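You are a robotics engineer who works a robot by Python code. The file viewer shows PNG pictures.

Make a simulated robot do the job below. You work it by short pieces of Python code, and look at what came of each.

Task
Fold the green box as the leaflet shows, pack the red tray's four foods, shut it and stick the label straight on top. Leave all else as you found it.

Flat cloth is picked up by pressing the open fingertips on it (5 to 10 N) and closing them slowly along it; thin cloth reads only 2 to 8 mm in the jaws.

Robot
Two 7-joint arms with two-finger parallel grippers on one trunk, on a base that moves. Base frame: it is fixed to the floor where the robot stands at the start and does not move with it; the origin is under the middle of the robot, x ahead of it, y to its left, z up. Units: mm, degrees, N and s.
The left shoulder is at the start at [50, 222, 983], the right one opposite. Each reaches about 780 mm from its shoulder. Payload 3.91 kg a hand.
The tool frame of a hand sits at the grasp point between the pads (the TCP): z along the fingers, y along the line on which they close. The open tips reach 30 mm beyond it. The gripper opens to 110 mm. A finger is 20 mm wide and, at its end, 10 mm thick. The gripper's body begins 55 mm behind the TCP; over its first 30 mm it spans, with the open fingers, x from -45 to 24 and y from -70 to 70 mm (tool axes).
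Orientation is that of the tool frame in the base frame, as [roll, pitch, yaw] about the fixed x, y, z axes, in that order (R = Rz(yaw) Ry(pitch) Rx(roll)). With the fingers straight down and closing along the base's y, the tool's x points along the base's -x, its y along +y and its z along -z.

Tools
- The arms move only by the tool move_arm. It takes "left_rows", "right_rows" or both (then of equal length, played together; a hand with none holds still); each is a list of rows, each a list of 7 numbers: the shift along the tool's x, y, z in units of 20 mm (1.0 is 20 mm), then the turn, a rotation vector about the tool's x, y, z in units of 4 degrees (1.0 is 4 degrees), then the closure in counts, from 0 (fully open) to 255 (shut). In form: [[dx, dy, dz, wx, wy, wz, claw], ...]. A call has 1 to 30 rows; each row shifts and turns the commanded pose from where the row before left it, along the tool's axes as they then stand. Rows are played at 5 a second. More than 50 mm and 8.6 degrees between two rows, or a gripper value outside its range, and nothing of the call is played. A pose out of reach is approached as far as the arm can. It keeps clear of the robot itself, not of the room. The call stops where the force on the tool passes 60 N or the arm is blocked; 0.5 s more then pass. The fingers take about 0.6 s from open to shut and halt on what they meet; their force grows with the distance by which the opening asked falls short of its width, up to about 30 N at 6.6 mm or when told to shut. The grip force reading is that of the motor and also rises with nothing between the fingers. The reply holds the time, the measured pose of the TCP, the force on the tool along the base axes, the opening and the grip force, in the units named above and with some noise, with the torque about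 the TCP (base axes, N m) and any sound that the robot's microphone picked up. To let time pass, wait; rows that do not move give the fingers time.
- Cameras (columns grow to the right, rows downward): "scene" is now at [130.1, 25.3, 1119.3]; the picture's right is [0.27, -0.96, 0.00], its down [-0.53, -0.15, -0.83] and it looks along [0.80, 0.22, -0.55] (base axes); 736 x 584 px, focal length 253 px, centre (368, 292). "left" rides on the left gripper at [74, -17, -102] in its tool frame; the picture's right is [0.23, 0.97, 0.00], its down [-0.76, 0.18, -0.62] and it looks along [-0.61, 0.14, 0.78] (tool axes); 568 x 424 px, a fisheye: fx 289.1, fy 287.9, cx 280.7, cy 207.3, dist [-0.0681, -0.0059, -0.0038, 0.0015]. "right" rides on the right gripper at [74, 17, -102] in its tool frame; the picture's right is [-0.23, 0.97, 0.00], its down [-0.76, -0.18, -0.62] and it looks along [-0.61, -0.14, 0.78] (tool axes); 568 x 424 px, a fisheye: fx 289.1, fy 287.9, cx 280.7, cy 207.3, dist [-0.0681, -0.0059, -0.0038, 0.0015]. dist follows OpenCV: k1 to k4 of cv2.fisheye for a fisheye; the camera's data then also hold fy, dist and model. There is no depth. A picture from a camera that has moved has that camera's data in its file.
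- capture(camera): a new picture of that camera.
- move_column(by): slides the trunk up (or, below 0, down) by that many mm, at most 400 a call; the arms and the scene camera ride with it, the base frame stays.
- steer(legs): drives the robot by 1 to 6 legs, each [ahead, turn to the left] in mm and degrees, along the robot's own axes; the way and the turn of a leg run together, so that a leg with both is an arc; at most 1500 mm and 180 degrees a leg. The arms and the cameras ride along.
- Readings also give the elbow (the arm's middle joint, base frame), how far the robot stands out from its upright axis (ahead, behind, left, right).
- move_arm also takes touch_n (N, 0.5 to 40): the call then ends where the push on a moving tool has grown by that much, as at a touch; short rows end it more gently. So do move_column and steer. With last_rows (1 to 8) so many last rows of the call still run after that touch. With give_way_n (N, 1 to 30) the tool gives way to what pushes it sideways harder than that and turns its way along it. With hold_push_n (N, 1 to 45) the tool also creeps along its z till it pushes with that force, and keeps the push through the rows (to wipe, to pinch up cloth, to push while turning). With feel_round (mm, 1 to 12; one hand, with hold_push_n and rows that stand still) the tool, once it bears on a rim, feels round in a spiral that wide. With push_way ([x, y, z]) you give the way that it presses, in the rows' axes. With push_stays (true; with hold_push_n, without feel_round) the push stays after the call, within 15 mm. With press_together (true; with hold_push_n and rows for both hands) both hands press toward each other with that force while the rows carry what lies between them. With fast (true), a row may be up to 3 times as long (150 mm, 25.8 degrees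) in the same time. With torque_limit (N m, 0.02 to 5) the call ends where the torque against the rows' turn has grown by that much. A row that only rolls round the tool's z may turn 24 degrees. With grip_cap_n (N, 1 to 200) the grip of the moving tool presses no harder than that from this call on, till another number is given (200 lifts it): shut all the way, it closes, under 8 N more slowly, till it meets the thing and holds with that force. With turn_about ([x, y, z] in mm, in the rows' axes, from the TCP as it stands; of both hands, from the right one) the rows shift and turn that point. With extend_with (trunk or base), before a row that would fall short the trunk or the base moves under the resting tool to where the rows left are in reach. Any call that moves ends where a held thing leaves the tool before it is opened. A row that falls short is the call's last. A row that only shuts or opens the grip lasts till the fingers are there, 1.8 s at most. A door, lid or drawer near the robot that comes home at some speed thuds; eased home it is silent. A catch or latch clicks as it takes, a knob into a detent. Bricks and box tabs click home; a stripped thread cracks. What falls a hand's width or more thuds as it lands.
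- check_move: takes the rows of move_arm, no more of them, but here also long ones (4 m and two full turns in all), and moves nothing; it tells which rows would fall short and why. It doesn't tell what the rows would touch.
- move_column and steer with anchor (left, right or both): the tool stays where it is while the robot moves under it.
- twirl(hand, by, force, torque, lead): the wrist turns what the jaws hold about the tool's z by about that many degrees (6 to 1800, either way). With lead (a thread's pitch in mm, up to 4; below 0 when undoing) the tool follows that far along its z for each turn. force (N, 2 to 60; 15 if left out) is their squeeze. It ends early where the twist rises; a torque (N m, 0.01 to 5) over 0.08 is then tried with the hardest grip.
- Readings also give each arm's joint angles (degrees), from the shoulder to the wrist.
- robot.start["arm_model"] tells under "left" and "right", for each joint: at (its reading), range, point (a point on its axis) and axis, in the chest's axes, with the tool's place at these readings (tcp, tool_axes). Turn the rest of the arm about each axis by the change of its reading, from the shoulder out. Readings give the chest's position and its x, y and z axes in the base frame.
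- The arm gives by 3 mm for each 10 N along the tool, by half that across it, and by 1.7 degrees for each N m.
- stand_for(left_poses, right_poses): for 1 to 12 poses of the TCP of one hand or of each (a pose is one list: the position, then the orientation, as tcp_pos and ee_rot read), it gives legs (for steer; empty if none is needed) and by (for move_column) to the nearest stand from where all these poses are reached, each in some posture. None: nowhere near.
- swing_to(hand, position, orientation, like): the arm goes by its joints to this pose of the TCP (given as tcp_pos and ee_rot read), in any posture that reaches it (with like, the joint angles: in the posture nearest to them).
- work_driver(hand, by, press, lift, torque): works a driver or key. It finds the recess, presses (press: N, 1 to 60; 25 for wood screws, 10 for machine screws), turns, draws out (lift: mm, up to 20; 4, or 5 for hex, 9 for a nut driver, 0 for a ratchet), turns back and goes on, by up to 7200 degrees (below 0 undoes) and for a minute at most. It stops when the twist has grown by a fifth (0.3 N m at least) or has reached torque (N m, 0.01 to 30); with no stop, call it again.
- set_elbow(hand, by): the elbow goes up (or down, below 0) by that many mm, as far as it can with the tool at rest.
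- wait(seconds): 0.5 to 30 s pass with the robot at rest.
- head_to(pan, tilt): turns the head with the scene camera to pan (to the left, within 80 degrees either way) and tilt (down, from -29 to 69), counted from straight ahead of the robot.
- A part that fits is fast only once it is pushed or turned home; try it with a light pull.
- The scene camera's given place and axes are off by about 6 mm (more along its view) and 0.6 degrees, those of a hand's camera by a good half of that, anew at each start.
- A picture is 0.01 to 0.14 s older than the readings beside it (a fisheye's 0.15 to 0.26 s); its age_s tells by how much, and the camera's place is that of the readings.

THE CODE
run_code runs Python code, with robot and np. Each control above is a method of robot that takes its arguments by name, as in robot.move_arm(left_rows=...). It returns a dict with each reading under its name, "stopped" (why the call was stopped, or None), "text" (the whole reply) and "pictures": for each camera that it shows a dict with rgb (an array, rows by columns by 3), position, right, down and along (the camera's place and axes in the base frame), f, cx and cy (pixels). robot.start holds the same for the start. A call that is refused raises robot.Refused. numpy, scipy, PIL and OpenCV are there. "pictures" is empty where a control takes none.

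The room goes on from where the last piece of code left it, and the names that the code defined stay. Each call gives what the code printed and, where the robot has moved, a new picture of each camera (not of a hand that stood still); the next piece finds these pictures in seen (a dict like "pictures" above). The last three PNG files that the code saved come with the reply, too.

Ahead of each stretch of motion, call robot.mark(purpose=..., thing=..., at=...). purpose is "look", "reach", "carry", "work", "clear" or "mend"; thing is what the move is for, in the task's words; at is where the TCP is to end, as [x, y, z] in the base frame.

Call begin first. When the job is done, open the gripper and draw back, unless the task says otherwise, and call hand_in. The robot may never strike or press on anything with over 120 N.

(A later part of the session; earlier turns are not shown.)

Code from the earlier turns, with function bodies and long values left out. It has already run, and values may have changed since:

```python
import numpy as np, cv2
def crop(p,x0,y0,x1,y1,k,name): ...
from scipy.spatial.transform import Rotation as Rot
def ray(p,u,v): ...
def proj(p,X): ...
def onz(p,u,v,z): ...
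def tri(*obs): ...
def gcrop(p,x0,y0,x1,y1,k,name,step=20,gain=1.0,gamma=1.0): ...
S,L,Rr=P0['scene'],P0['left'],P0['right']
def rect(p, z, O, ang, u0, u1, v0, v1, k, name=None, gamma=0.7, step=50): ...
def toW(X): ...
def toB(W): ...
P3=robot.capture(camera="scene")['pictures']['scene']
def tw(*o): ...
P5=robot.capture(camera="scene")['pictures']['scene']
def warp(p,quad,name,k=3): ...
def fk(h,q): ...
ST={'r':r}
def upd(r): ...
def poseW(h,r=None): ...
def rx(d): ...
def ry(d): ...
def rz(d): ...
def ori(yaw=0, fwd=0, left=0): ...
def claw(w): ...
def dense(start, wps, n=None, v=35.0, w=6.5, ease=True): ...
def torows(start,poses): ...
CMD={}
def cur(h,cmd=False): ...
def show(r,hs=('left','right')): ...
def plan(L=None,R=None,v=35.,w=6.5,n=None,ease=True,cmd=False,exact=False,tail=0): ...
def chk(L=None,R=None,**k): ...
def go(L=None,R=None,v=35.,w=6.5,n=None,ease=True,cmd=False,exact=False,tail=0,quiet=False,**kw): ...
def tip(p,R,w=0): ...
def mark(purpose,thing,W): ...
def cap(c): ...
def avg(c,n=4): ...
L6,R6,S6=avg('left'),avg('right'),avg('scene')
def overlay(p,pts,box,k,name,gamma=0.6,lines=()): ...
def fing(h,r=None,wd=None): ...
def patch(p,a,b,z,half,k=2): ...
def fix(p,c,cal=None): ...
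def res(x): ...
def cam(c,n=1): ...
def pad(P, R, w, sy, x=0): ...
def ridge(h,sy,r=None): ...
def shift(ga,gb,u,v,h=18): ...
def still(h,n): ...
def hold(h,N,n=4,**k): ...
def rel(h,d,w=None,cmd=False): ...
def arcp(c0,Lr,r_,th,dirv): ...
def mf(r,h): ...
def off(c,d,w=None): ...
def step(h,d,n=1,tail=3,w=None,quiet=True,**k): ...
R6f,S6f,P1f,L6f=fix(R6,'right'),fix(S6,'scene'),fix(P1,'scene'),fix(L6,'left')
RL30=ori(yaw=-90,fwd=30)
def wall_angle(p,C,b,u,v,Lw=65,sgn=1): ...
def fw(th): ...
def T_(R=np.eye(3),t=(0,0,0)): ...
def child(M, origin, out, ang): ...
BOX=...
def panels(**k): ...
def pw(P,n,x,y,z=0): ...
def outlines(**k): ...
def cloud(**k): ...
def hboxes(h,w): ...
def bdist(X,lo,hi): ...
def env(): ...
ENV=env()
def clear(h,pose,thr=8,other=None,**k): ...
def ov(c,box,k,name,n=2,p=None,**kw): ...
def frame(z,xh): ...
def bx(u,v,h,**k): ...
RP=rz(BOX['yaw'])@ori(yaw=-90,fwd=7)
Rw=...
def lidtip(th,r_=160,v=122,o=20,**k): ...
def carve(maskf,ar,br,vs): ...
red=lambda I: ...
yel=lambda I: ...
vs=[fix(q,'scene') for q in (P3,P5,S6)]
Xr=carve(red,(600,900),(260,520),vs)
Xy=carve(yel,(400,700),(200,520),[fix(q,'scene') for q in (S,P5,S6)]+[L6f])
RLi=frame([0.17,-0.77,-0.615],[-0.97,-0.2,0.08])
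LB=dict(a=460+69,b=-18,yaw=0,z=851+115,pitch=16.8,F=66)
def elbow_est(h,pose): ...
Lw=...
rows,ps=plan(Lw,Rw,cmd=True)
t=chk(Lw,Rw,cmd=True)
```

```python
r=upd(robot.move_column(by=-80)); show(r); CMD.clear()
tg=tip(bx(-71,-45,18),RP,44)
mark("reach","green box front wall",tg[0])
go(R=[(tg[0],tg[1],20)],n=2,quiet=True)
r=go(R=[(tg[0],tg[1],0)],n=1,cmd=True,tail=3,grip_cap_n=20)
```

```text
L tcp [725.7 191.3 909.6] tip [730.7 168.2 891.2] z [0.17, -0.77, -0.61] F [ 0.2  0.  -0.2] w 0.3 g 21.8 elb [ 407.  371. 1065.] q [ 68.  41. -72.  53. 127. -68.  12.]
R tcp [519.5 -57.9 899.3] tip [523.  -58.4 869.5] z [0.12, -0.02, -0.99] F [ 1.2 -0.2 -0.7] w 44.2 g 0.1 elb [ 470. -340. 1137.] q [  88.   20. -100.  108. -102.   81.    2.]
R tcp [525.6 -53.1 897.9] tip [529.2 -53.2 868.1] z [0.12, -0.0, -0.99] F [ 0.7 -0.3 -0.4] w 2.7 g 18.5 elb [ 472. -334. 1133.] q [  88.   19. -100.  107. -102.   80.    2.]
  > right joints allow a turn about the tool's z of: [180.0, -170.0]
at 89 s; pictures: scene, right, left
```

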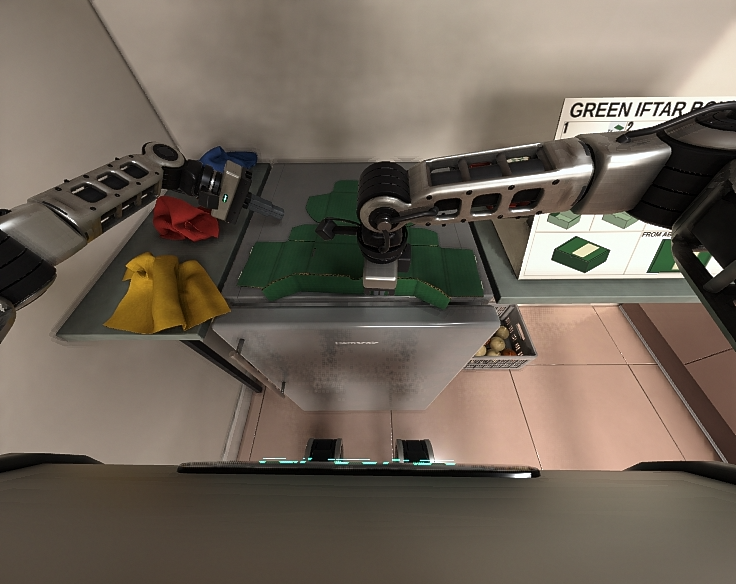

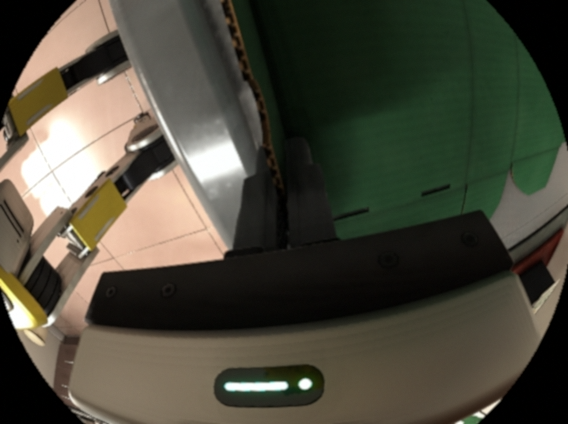

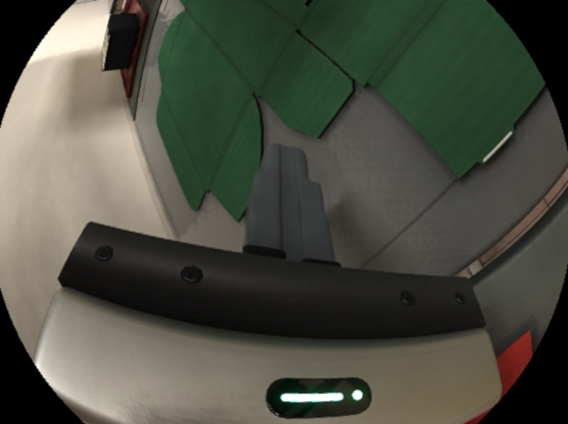

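```python
RP0=ori(yaw=-90,fwd=5)
Rw=[tip([458,-63,984],RP0,0)]; Lw=[tip([735,166,866],RLi,0)]
mark("work","green box back wall",Rw[0][0])
CMD['right']=cur('right')
r=go(Lw,Rw,v=18)
k=dict(LB); ov('scene',(200,130,490,330),4,'a.png',**k); ov('left',(100,0,568,300),2.6,'b.png',**k);
```

```text
L tcp [729.5 189.7 885.4] tip [734.5 166.6 867. ] z [0.17, -0.77, -0.61] F [-0.6 -0.4  0. ] w 0.3 g 21.5 elb [ 415.  360. 1056.] q [ 66.  38. -71.  48. 127. -68.   8.]
R tcp [ 455.3  -62.4 1014.4] tip [457.9 -62.5 984.5] z [0.09, -0.0, -1.0] F [-0.1  0.5 -1. ] w 2.7 g 18.0 elb [ 467. -351. 1197.] q [ 99.  22. -87. 121. -84.  92.   9.]
  > left joints allow a turn about the tool's z of: [180.0, -170.0]
  > right joints allow a turn about the tool's z of: [160.0, -180.0]
at 91 s; pictures: scene, right, left, a.png, b.png
```

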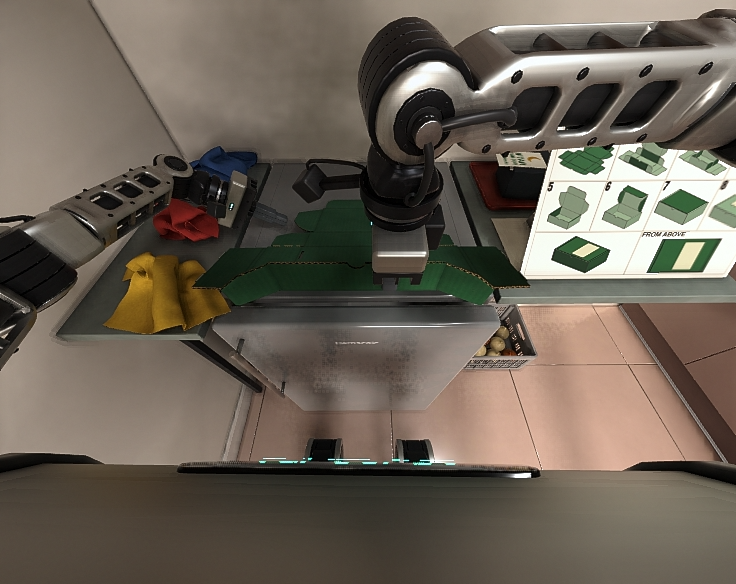

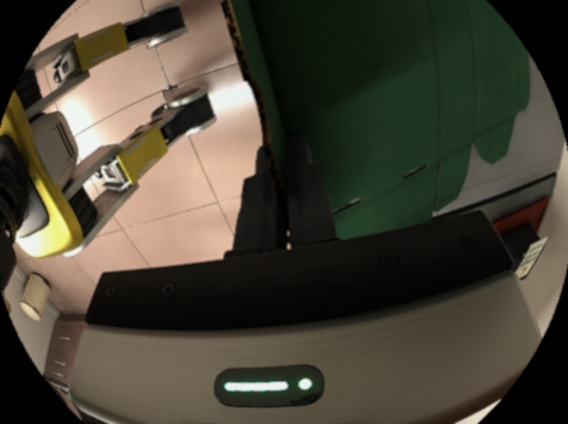

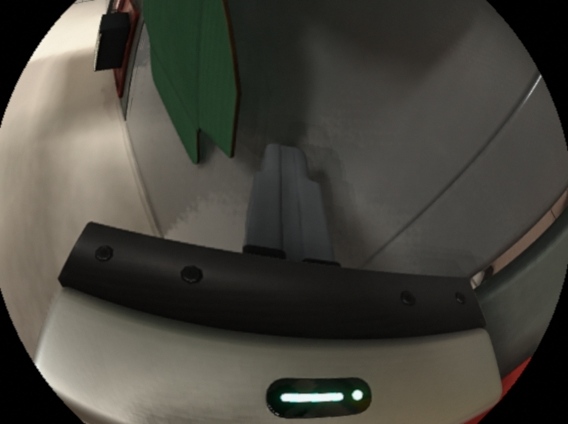

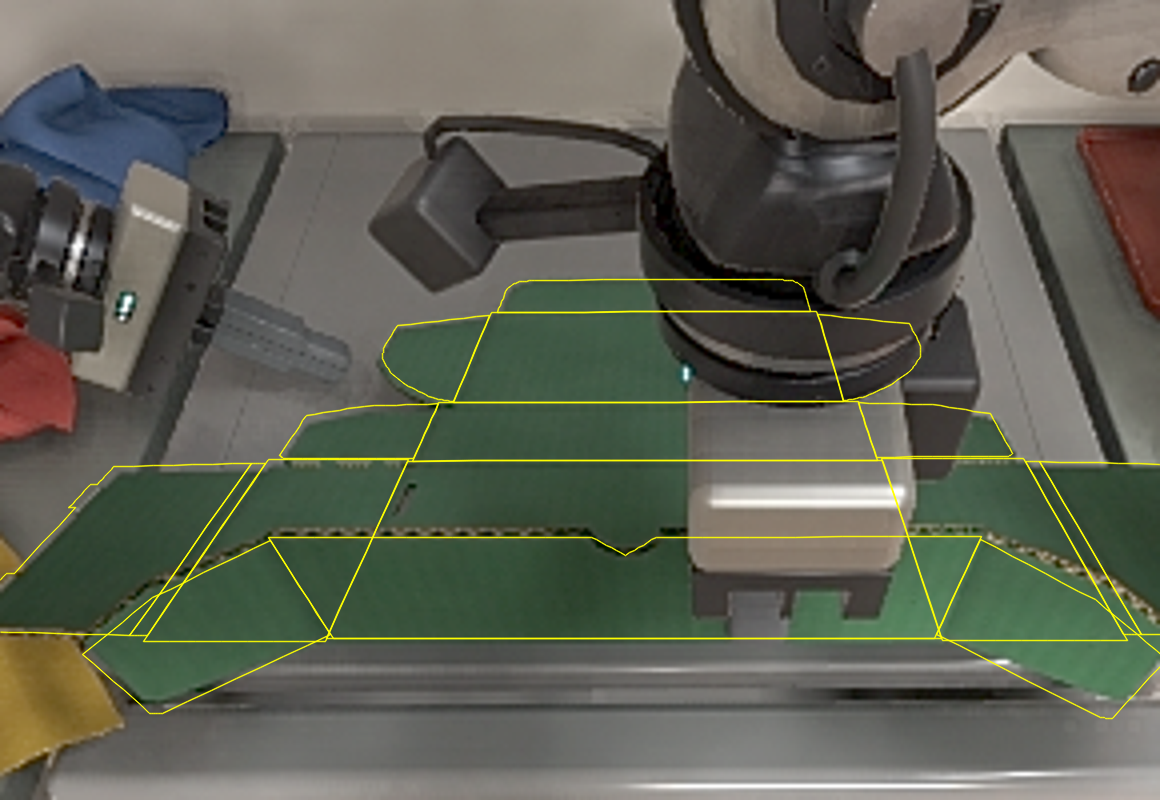

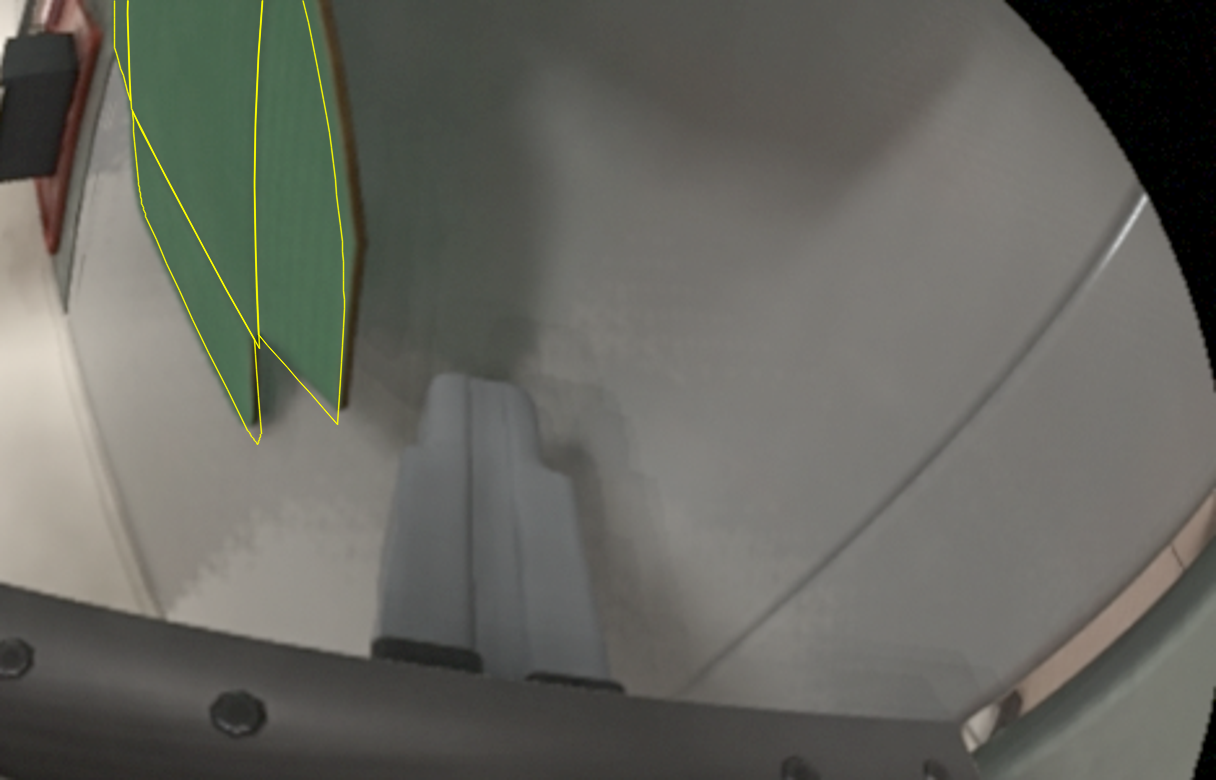

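```python
LB=dict(a=452+69,b=-18,yaw=0,z=851+165,pitch=24.5,F=73)
print(pw(panels(**LB),'fl',54,-80))
for R_ in (RLi,frame([0.05,-0.79,-0.615],[-1,-0.1,0.05]),frame([0.0,-0.79,-0.615],[-1,0,0])):
  for tp in ([712,160,864],[712,134,864],[712,106,864]):
    print(tp,elbow_est('left',tip(tp,R_,0)),clear('left',tip(tp,R_,0),thr=14,**LB))
```

```text
[709.5 138.  898.6]
[712, 160, 864] (array([ 400.,  382., 1073.]), 530) cam/iL 9; tip+/table 5; body/table 11
[712, 134, 864] (array([ 405.,  376., 1073.]), 524) tip-/fl 11; fin-/fl 8; cam/iL 3; tip+/table 5; body/table 11
[712, 106, 864] (array([ 411.,  369., 1073.]), 519) cam/eBL 0; tip-/fl 6; fin+/fl 8; fin-/fl -7; cam/oL 7; cam/sL 9; cam/iL 1; tip+/table 5; body/table 11
[712, 160, 864] (array([ 422.,  354., 1073.]), 556) tip+/table 6; body/table 11
[712, 134, 864] (array([ 425.,  350., 1073.]), 550) tip-/fl 10; fin-/fl 7; tip+/table 6; body/table 11
[712, 106, 864] (array([ 429.,  343., 1073.]), 545) tip-/fl 5; fin+/fl 6; fin-/fl -7; tip+/table 5; body/table 11
[712, 160, 864] (array([ 433.,  338., 1073.]), 566) tip+/table 6; body/table 13
[712, 134, 864] (array([ 434.,  335., 1073.]), 560) tip-/fl 9; fin-/fl 6; tip+/table 6; body/table 13
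[712, 106, 864] (array([ 437.,  330., 1073.]), 555) tip+/fl 13; tip-/fl 5; fin+/fl 4; fin-/fl -7; tip+/table 5; body/table 13
at 91 s; pictures: none, as the robot has not moved
```

```python
RLi=frame([0.05,-0.79,-0.615],[-1,-0.1,0.05])
def wallpose(a,z,b,fwd):
    R=ori(yaw=-90,fwd=fwd); return tip(np.array([a,b-45,z])-18*R[:,2],R,0)
Rw=[wallpose(452,1016,-18,-7)]; Lw=[tip([714,162,864],RLi,0)]
mark("reach","green box lid flap",tip([712,104,864],RLi,0)[0])
r=go(Lw,Rw,v=20,cmd=True,quiet=True)
ov('left',(100,0,568,300),2.6,'b.png',**LB);
print(clear('left',cur('left'),thr=12,**LB))
```

```text
tip+/table 7
at 93 s; pictures: scene, right, left, b.png
```

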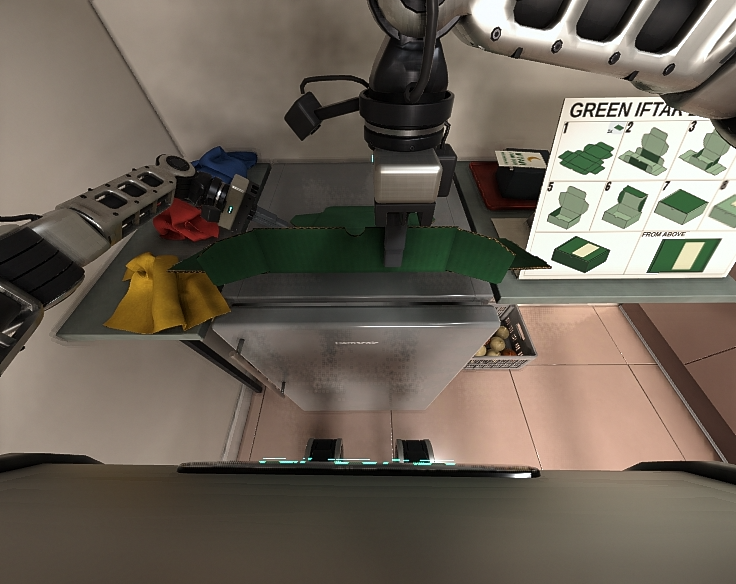

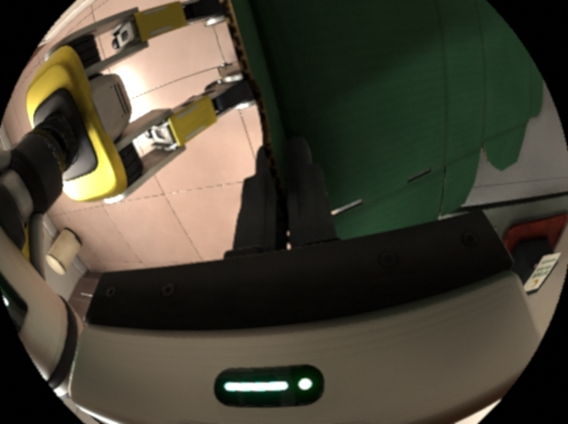

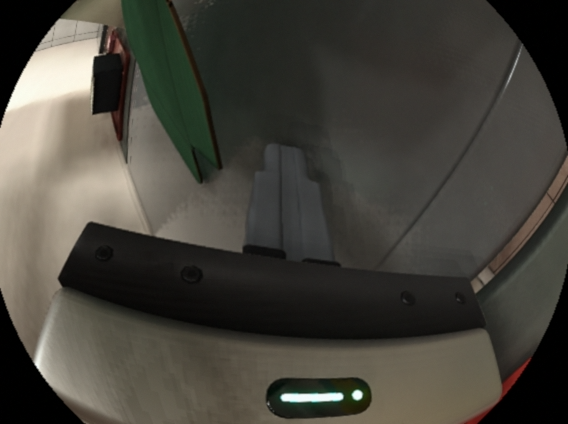

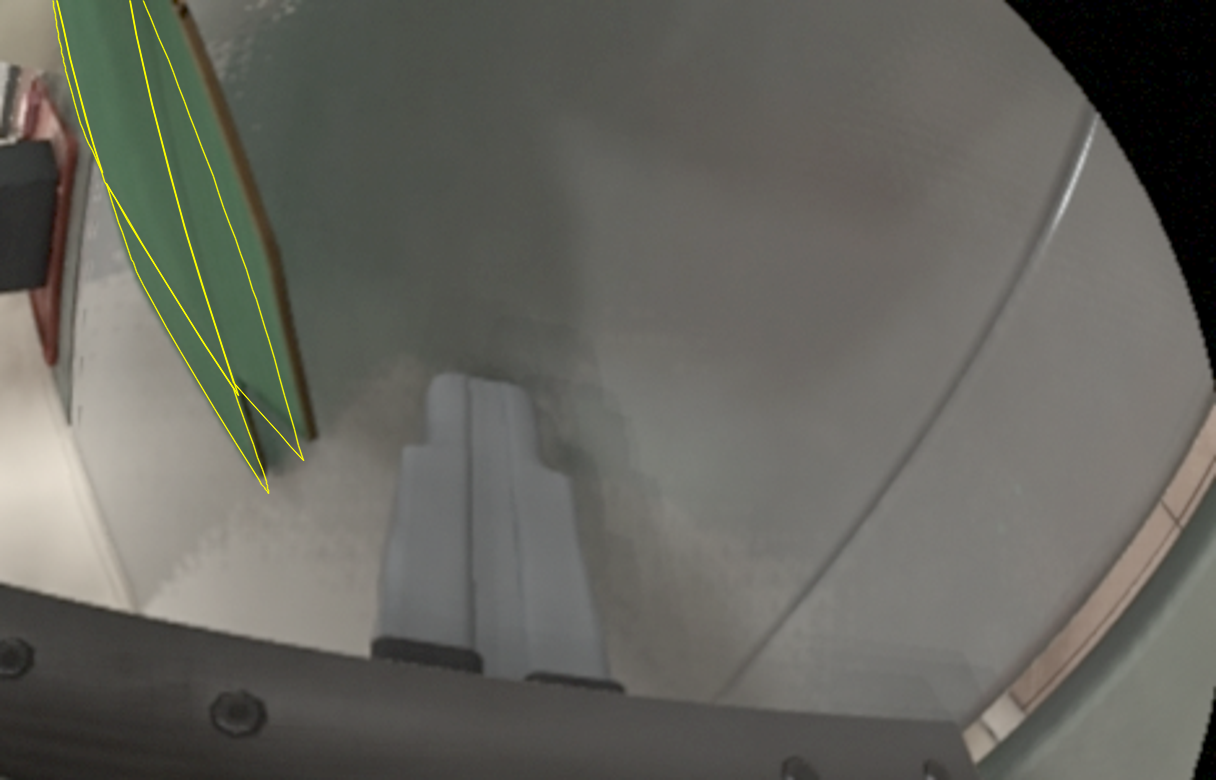

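```python
RLa=frame([0.40,-0.885,-0.24],[-0.9,-0.42,0]); Q=np.array([0,-16.3,-8.])
def slerp(A,B,f): return A@Rot.from_rotvec(f*Rot.from_matrix(A.T@B).as_rotvec()).as_matrix()
ins=tip([714,116,864],RLi,0); q0=ins[0]+RLi@Q; print('Q0',q0)
Lp=[];Rp=[];N=14
for i in range(1,N+1):
    f=0.5-0.5*np.cos(np.pi*i/N); fl_=min(1,f*1.6)
    af,zf=452+(536-452)*f,1016+(851.5-1016)*f
    zq=q0[2]+(943-q0[2])*fl_; D=np.hypot(q0[0]-452,q0[2]-1016); aq=af+np.sqrt(D*D-(zq-zf)**2)
    R_=slerp(RLi,RLa,fl_); Lp.append((np.array([aq,q0[1]+(137-q0[1])*fl_,zq])-R_@Q,R_,0)); Rp.append(wallpose(af,zf,-18,-7+16*f))
    pit=np.degrees(np.arctan2(zf-zq,aq-af)); k=dict(a=af+69,b=-18,yaw=0,z=zf,pitch=pit,F=90-pit-(-7+16*f))
    if i%2==0: print(i,round(pit),elbow_est('left',Lp[-1]),clear('left',Lp[-1],other=Rp[-1],**k))
cr=cur('right',True)
t=robot.check_move(**plan([ins]+Lp,[cr]+Rp,exact=True,cmd=True)[0])['text'];print(t)
```

```text
Q0 [713.7 136.  900.2]
2 21 (array([ 432.,  339., 1072.]), 553) tip-/fl 8; fin-/fl -2
4 15 (array([ 437.,  327., 1070.]), 562) fin-/fl -2
6 5 (array([ 442.,  316., 1065.]), 570) fin-/fl -1
8 -5 (array([ 440.,  315., 1059.]), 570) tip-/fl 8; fin-/fl -2
10 -12 (array([ 451.,  291., 1059.]), 580) tip-/fl 7; fin-/fl -3
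12 -17 (array([ 458.,  269., 1059.]), 585) tip-/fl 7; fin-/fl -3
14 -19 (array([ 461.,  257., 1059.]), 587) tip-/fl 6; fin-/fl -3
every row is in reach
at 93 s; pictures: scene
```

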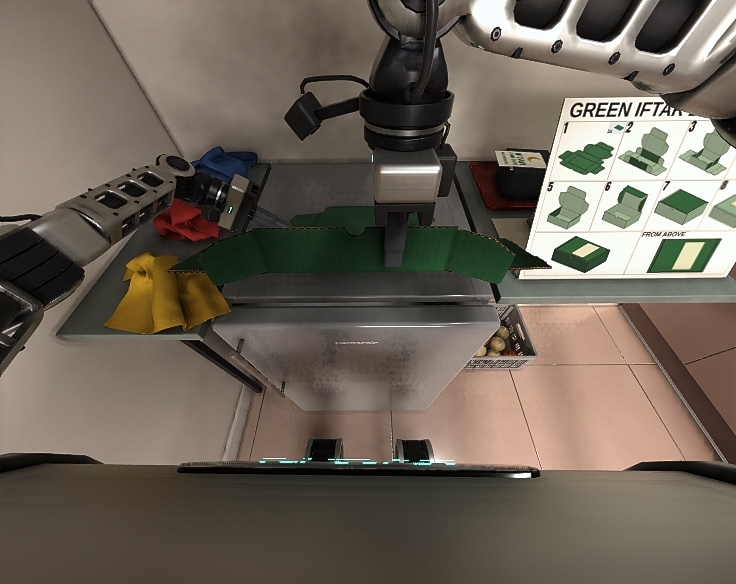

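```python
RLa=frame([0.48,-0.845,-0.24],[-0.86,-0.5,0])
Lp=[];Rp=[]
for i in range(1,N+1):
    f=0.5-0.5*np.cos(np.pi*i/N); fl_=min(1,f*1.6)
    af,zf=452+(536-452)*f,1016+(851.5-1016)*f
    zq=q0[2]+(943-q0[2])*fl_; D=np.hypot(q0[0]-452,q0[2]-1016); aq=af+np.sqrt(D*D-(zq-zf)**2)
    R_=slerp(RLi,RLa,fl_); Lp.append((np.array([aq,q0[1]+(136-q0[1])*fl_,zq])-R_@Q,R_,0)); Rp.append(wallpose(af,zf,-18,-7+16*f))
mark("reach","green box lid flap",ins[0])
go(L=[ins],v=14,cmd=True,quiet=True)
mark("work","green box back wall",Lp[-1][0])
r=go(Lp,Rp,exact=True,cmd=True,tail=2)
BOX.update(a=605,b=-18,yaw=0)
k=dict(pitch=-19,F=100); ov('scene',(200,130,490,330),4,'a.png',**k); ov('left',(100,0,568,300),2.6,'b.png',**k);
```

```text
L tcp [808.1 132.7 925.4] tip [822.5 107.3 918.3] z [0.48, -0.85, -0.24] F [-0.5  0.2 -0.8] w 0.3 g 22.0 elb [ 432.  304. 1026.] q [ 61.  26. -55.  36. 138. -54.  -1.]
R tcp [530.1 -62.3 899.5] tip [534.8 -62.2 869.9] z [0.16, 0.01, -0.99] F [-0.1 -0.6 -0.2] w 2.7 g 18.1 elb [ 466. -347. 1133.] q [  88.   22. -100.  109. -105.   80.   -1.]
  > left joints allow a turn about the tool's z of: [170.0, -180.0]
  > right joints allow a turn about the tool's z of: [190.0, -170.0]
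at 97 s; pictures: scene, right, left, a.png, b.png
```

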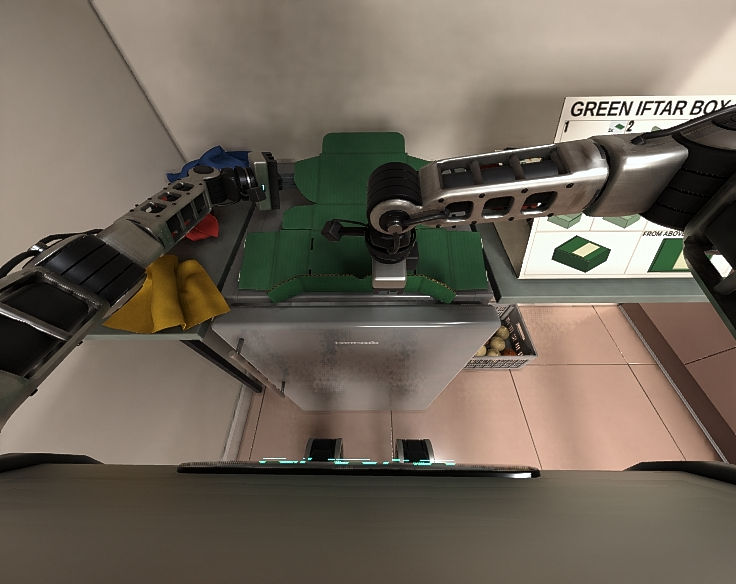

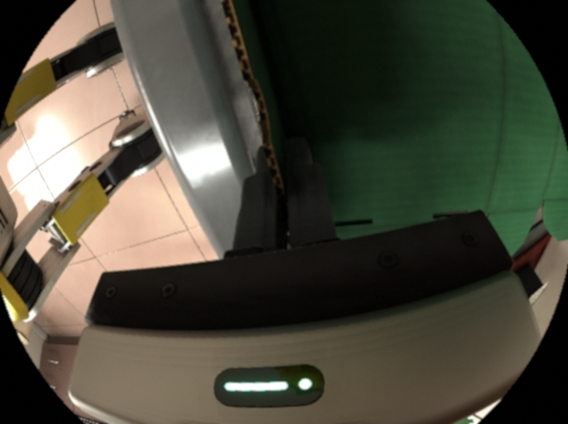

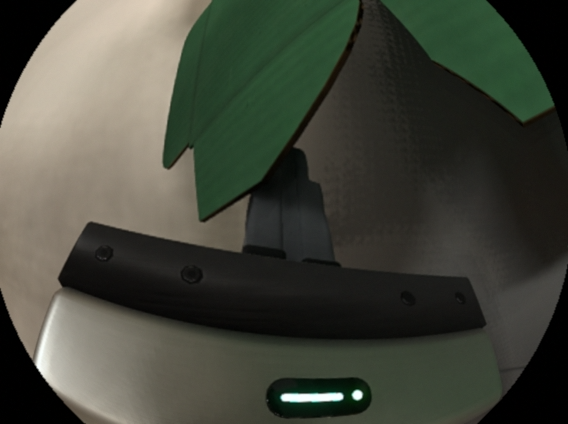

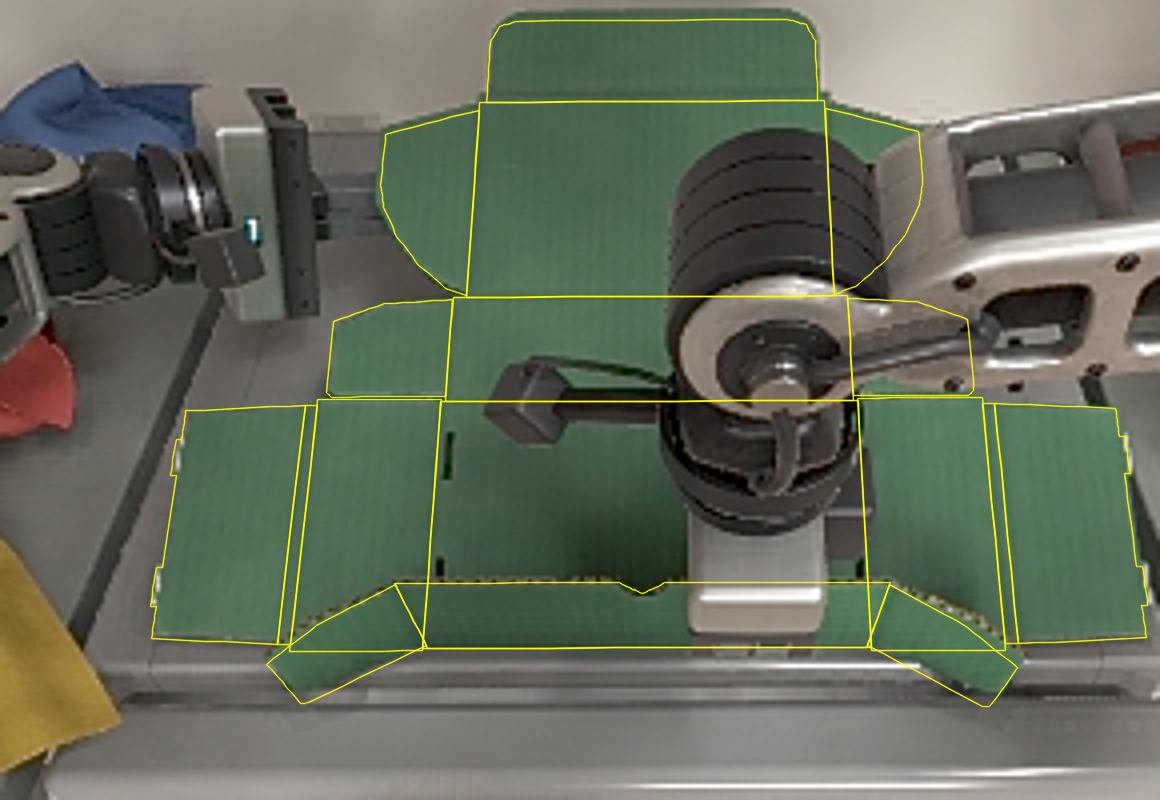

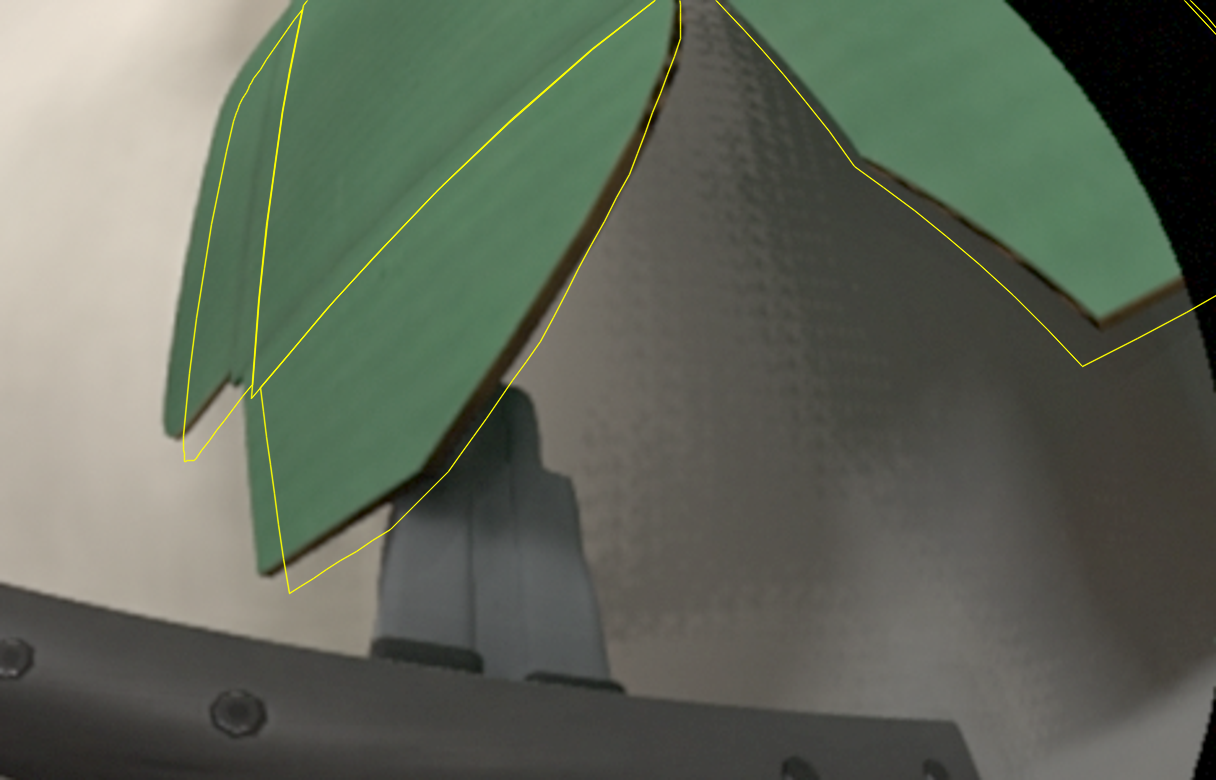

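```python
BOX.update(a=607,b=-21,yaw=0,F=83)
def maxang(hp):
    p,R,w=hp
    for th in range(120,156,2):
        Cc=cloud(B=th); X=np.vstack([Cc[n] for n in('B','lid','tuck','fr','eBR')]); Y=(X-p)@R
        ds={bn:bdist(Y,lo,hi).min() for bn,(lo,hi) in hboxes('right',w).items()}
        if min(ds.values())<2: return th,min(ds,key=ds.get)
    return 156,''
for yaw,tl,u,v,w in [(0,30,-30,-145,110),(0,35,-22,-145,110),(0,35,-22,-155,110),(0,25,-36,-150,110),(0,20,-42,-150,110),(0,40,-30,-150,110),(20,35,-25,-150,110),(35,35,-20,-140,100),(35,40,-15,-140,100),(50,40,-5,-125,90),(50,50,-5,-125,90),(65,50,0,-110,80)]:
    R_=rz(yaw)@ori(fwd=tl); hp=tip(bx(u,v,1),R_,w)
    f1=hp[0]+R_@[0,w/2+6,30]-bx(0,0,0); f2=hp[0]+R_@[0,-w/2-6,30]-bx(0,0,0)
    print(yaw,tl,u,v,w,f1[:2],f2[:2],maxang(hp),[x for x in clear('right',hp,thr=4,B=40).split('; ') if 'tip' not in x])
```

```text
0 30 -30 -145 110 [-30. -84.] [ -30. -206.] (128, 'wrist') ['fin+/F -1', 'body/eFR 4']
0 35 -22 -145 110 [-22. -84.] [ -22. -206.] (130, 'wrist') ['fin+/F -1', 'body/F 1', 'body/eFR -2']
0 35 -22 -155 110 [-22. -94.] [ -22. -216.] (136, 'body') ['fin+/F -1', 'body/F 1', 'body/eFR -2']
0 25 -36 -150 110 [-36. -89.] [ -36. -211.] (126, 'wrist') ['fin+/F 0']
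0 20 -42 -150 110 [-42. -89.] [ -42. -211.] (122, 'wrist') ['fin+/F 1']
0 40 -30 -150 110 [-30. -89.] [ -30. -211.] (136, 'wrist') ['fin+/F -6', 'body/eFR -1']
20 35 -25 -150 110 [-45.9 -92.7] [  -4.1 -207.3] (136, 'body') ['fin+/F -6', 'fin+/eFR 1', 'body/eFR 1']
35 35 -20 -140 100 [-52.1 -94.1] [  12.1 -185.9] (134, 'body') ['fin+/F -6', 'fin+/eFR -5', 'body/eFR 1']
35 40 -15 -140 100 [-47.1 -94.1] [  17.1 -185.9] (136, 'body') ['fin+/F -7', 'fin+/eFR -7', 'body/eFR -3']
50 40 -5 -125 90 [-44.1 -92.2] [  34.1 -157.8] (128, 'body') ['fin+/F -0', 'fin+/eFR -0', 'body/eFR -5']
50 50 -5 -125 90 [-44.1 -92.2] [  34.1 -157.8] (136, 'body') ['fin+/F -1', 'fin+/eFR -2', 'body/eFR -11', 'cam/door -4']
65 50 0 -110 80 [-41.7 -90.6] [  41.7 -129.4] (126, 'fin-') ['cam/iR -2', 'cam/table -7', 'cam/door -4']
at 97 s; pictures: none, as the robot has not moved
```

```python
RV=ori(yaw=-90)
c=cur('right',True)
mark("clear","green box front wall",c[0]+[-10,0,62])
go(R=[(c[0],c[1],46)],n=2,cmd=True,quiet=True,grip_cap_n=200)
Rw=[(c[0]-62*c[1][:,2],c[1],50),tip(bx(-15,-25,82),RV,50),tip(bx(-15,-25,38),RV,50)]
mark("reach","green box",tip(bx(-15,-25,1),RV,50)[0])
r=go(R=Rw,v=26,cmd=True)
k=dict(pitch=-19,F=90); ov('scene',(200,130,490,330),4,'a.png',**k); ov('left',(100,0,568,300),2.6,'b.png',**k);
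```

```text
R tcp [591.8 -43.9 919.8] tip [591.9 -43.9 889.8] z [0.0, 0.0, -1.0] F [0.7 0.2 0.4] w 49.8 g 0.0 elb [ 475. -308. 1136.] q [ 88.  14. -94.  85. -92.  85. -19.]
  > right joints allow a turn about the tool's z of: [190.0, -150.0]
at 100 s; pictures: scene, right, a.png, b.png
```

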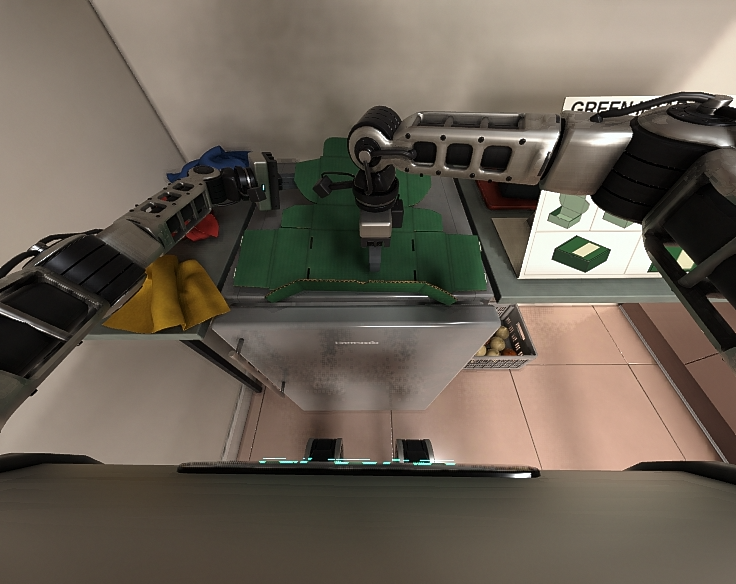

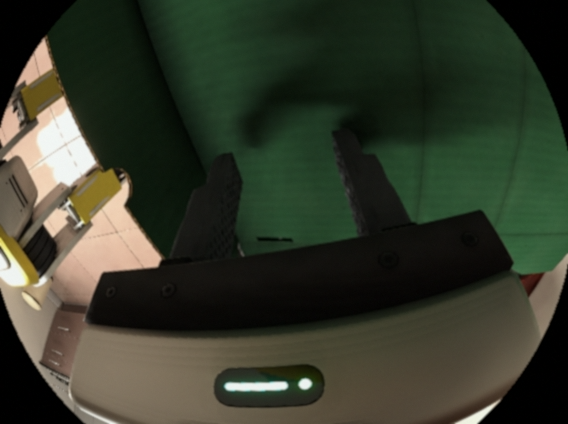

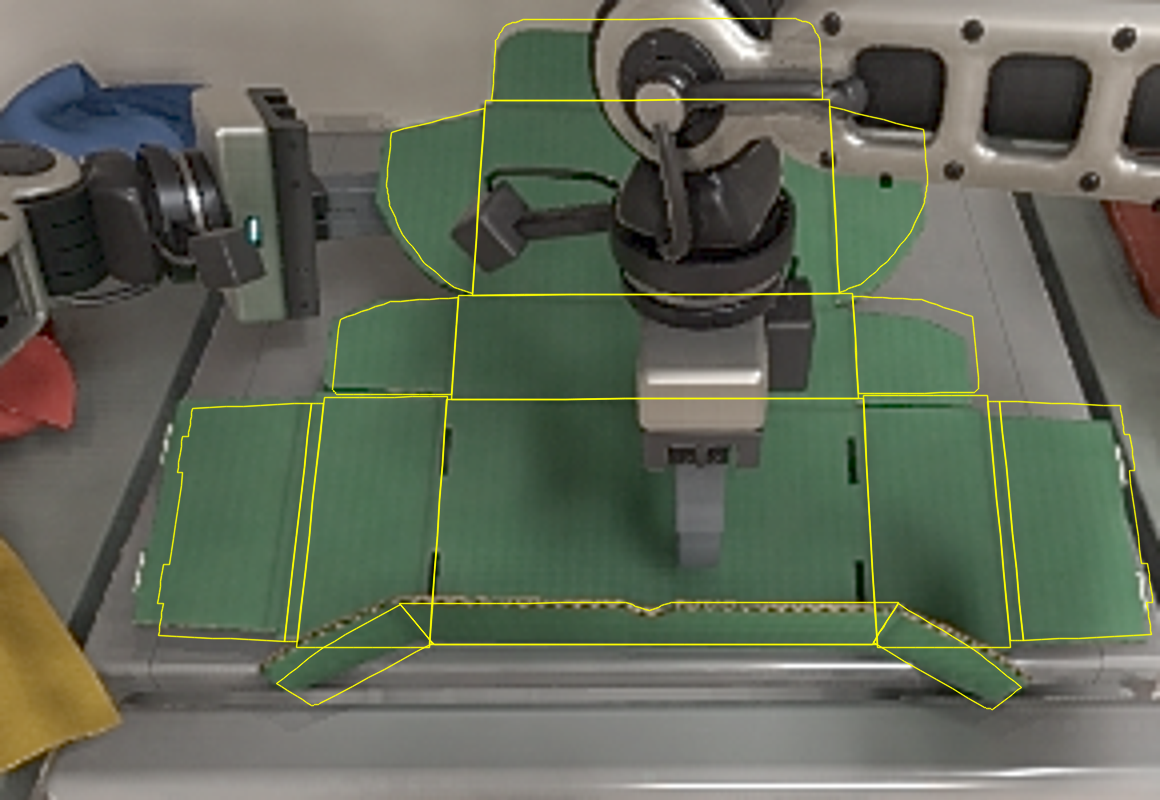

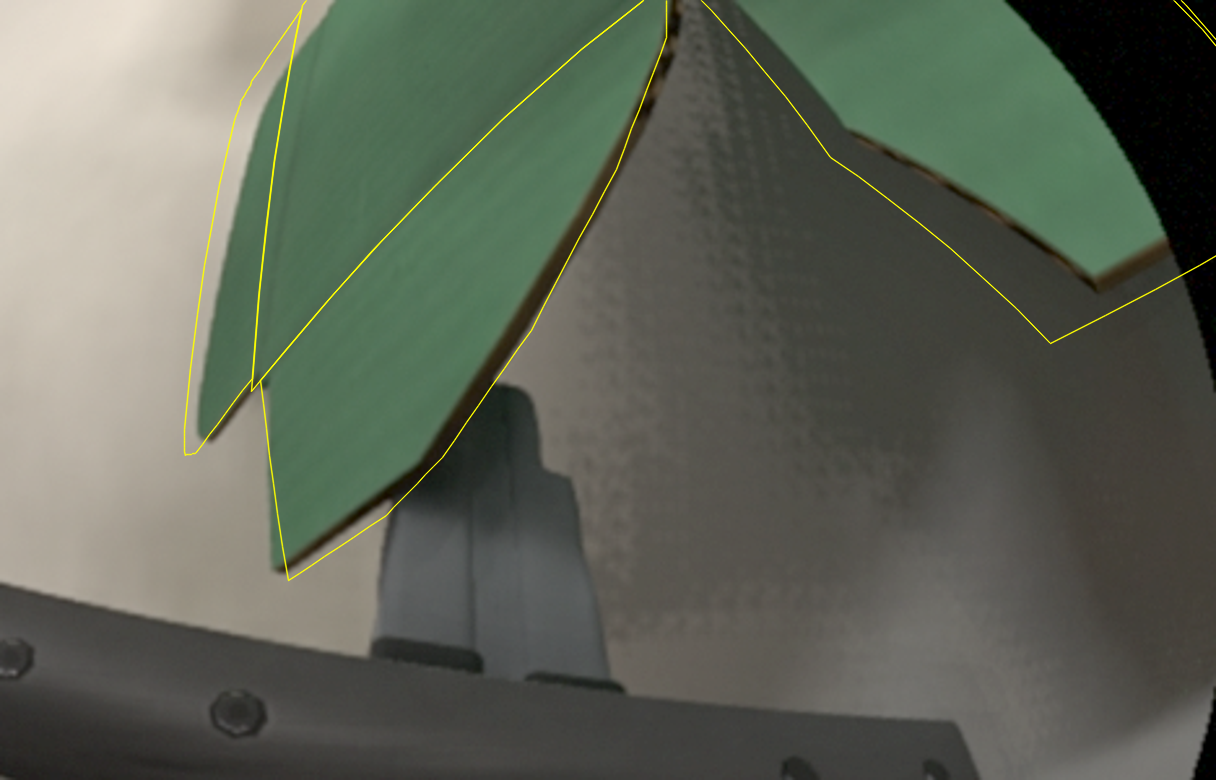

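```python
BOX.update(a=606,b=-18)
mark("work","green box back wall",tip(bx(-15,-25,1),RV,50)[0])
r=go(L=[off(cur('left',True),[-6,0,0])],R=[tip(bx(-13,-28,-3),RV,50)],v=7,cmd=True)
r=hold('right',24,4); print(mf(r,'left'))
k=dict(B=36); ov('scene',(200,110,490,330),4,'a.png',**k); ov('left',(100,0,568,300),2.6,'b.png',**k);ov('right',(0,0,568,300),2.2,'c.png',**k);
```

```text
L tcp [802.1 133.2 925.1] tip [816.5 107.9 918.1] z [0.48, -0.84, -0.23] F [ 0.7  0.9 -2.7] w 0.3 g 21.5 elb [ 432.  310. 1028.] q [ 60.  27. -56.  40. 139. -52.  -1.]
R tcp [594.3 -44.5 882.7] tip [594.6 -44.4 852.7] z [0.01, 0.0, -1.0] F [0.7 0.9 9.9] w 50.0 g 0.4 elb [ 475. -305. 1119.] q [ 84.  14. -97.  83. -95.  81. -20.]
  > left joints allow a turn about the tool's z of: [170.0, -180.0]
  > right joints allow a turn about the tool's z of: [190.0, -150.0]
R tcp [594.2 -45.4 882.8] tip [594.3 -45.3 852.8] z [0.0, 0.0, -1.0] F [-1.4 -2.4 24.9] w 49.3 g 0.0 elb [ 478. -305. 1120.] q [ 84.  13. -97.  82. -95.  81. -21.]
  > right joints allow a turn about the tool's z of: [190.0, -150.0]
[ 0.3  0.5 -2.4]
at 103 s; pictures: scene, right, left, a.png, b.png, c.png
```

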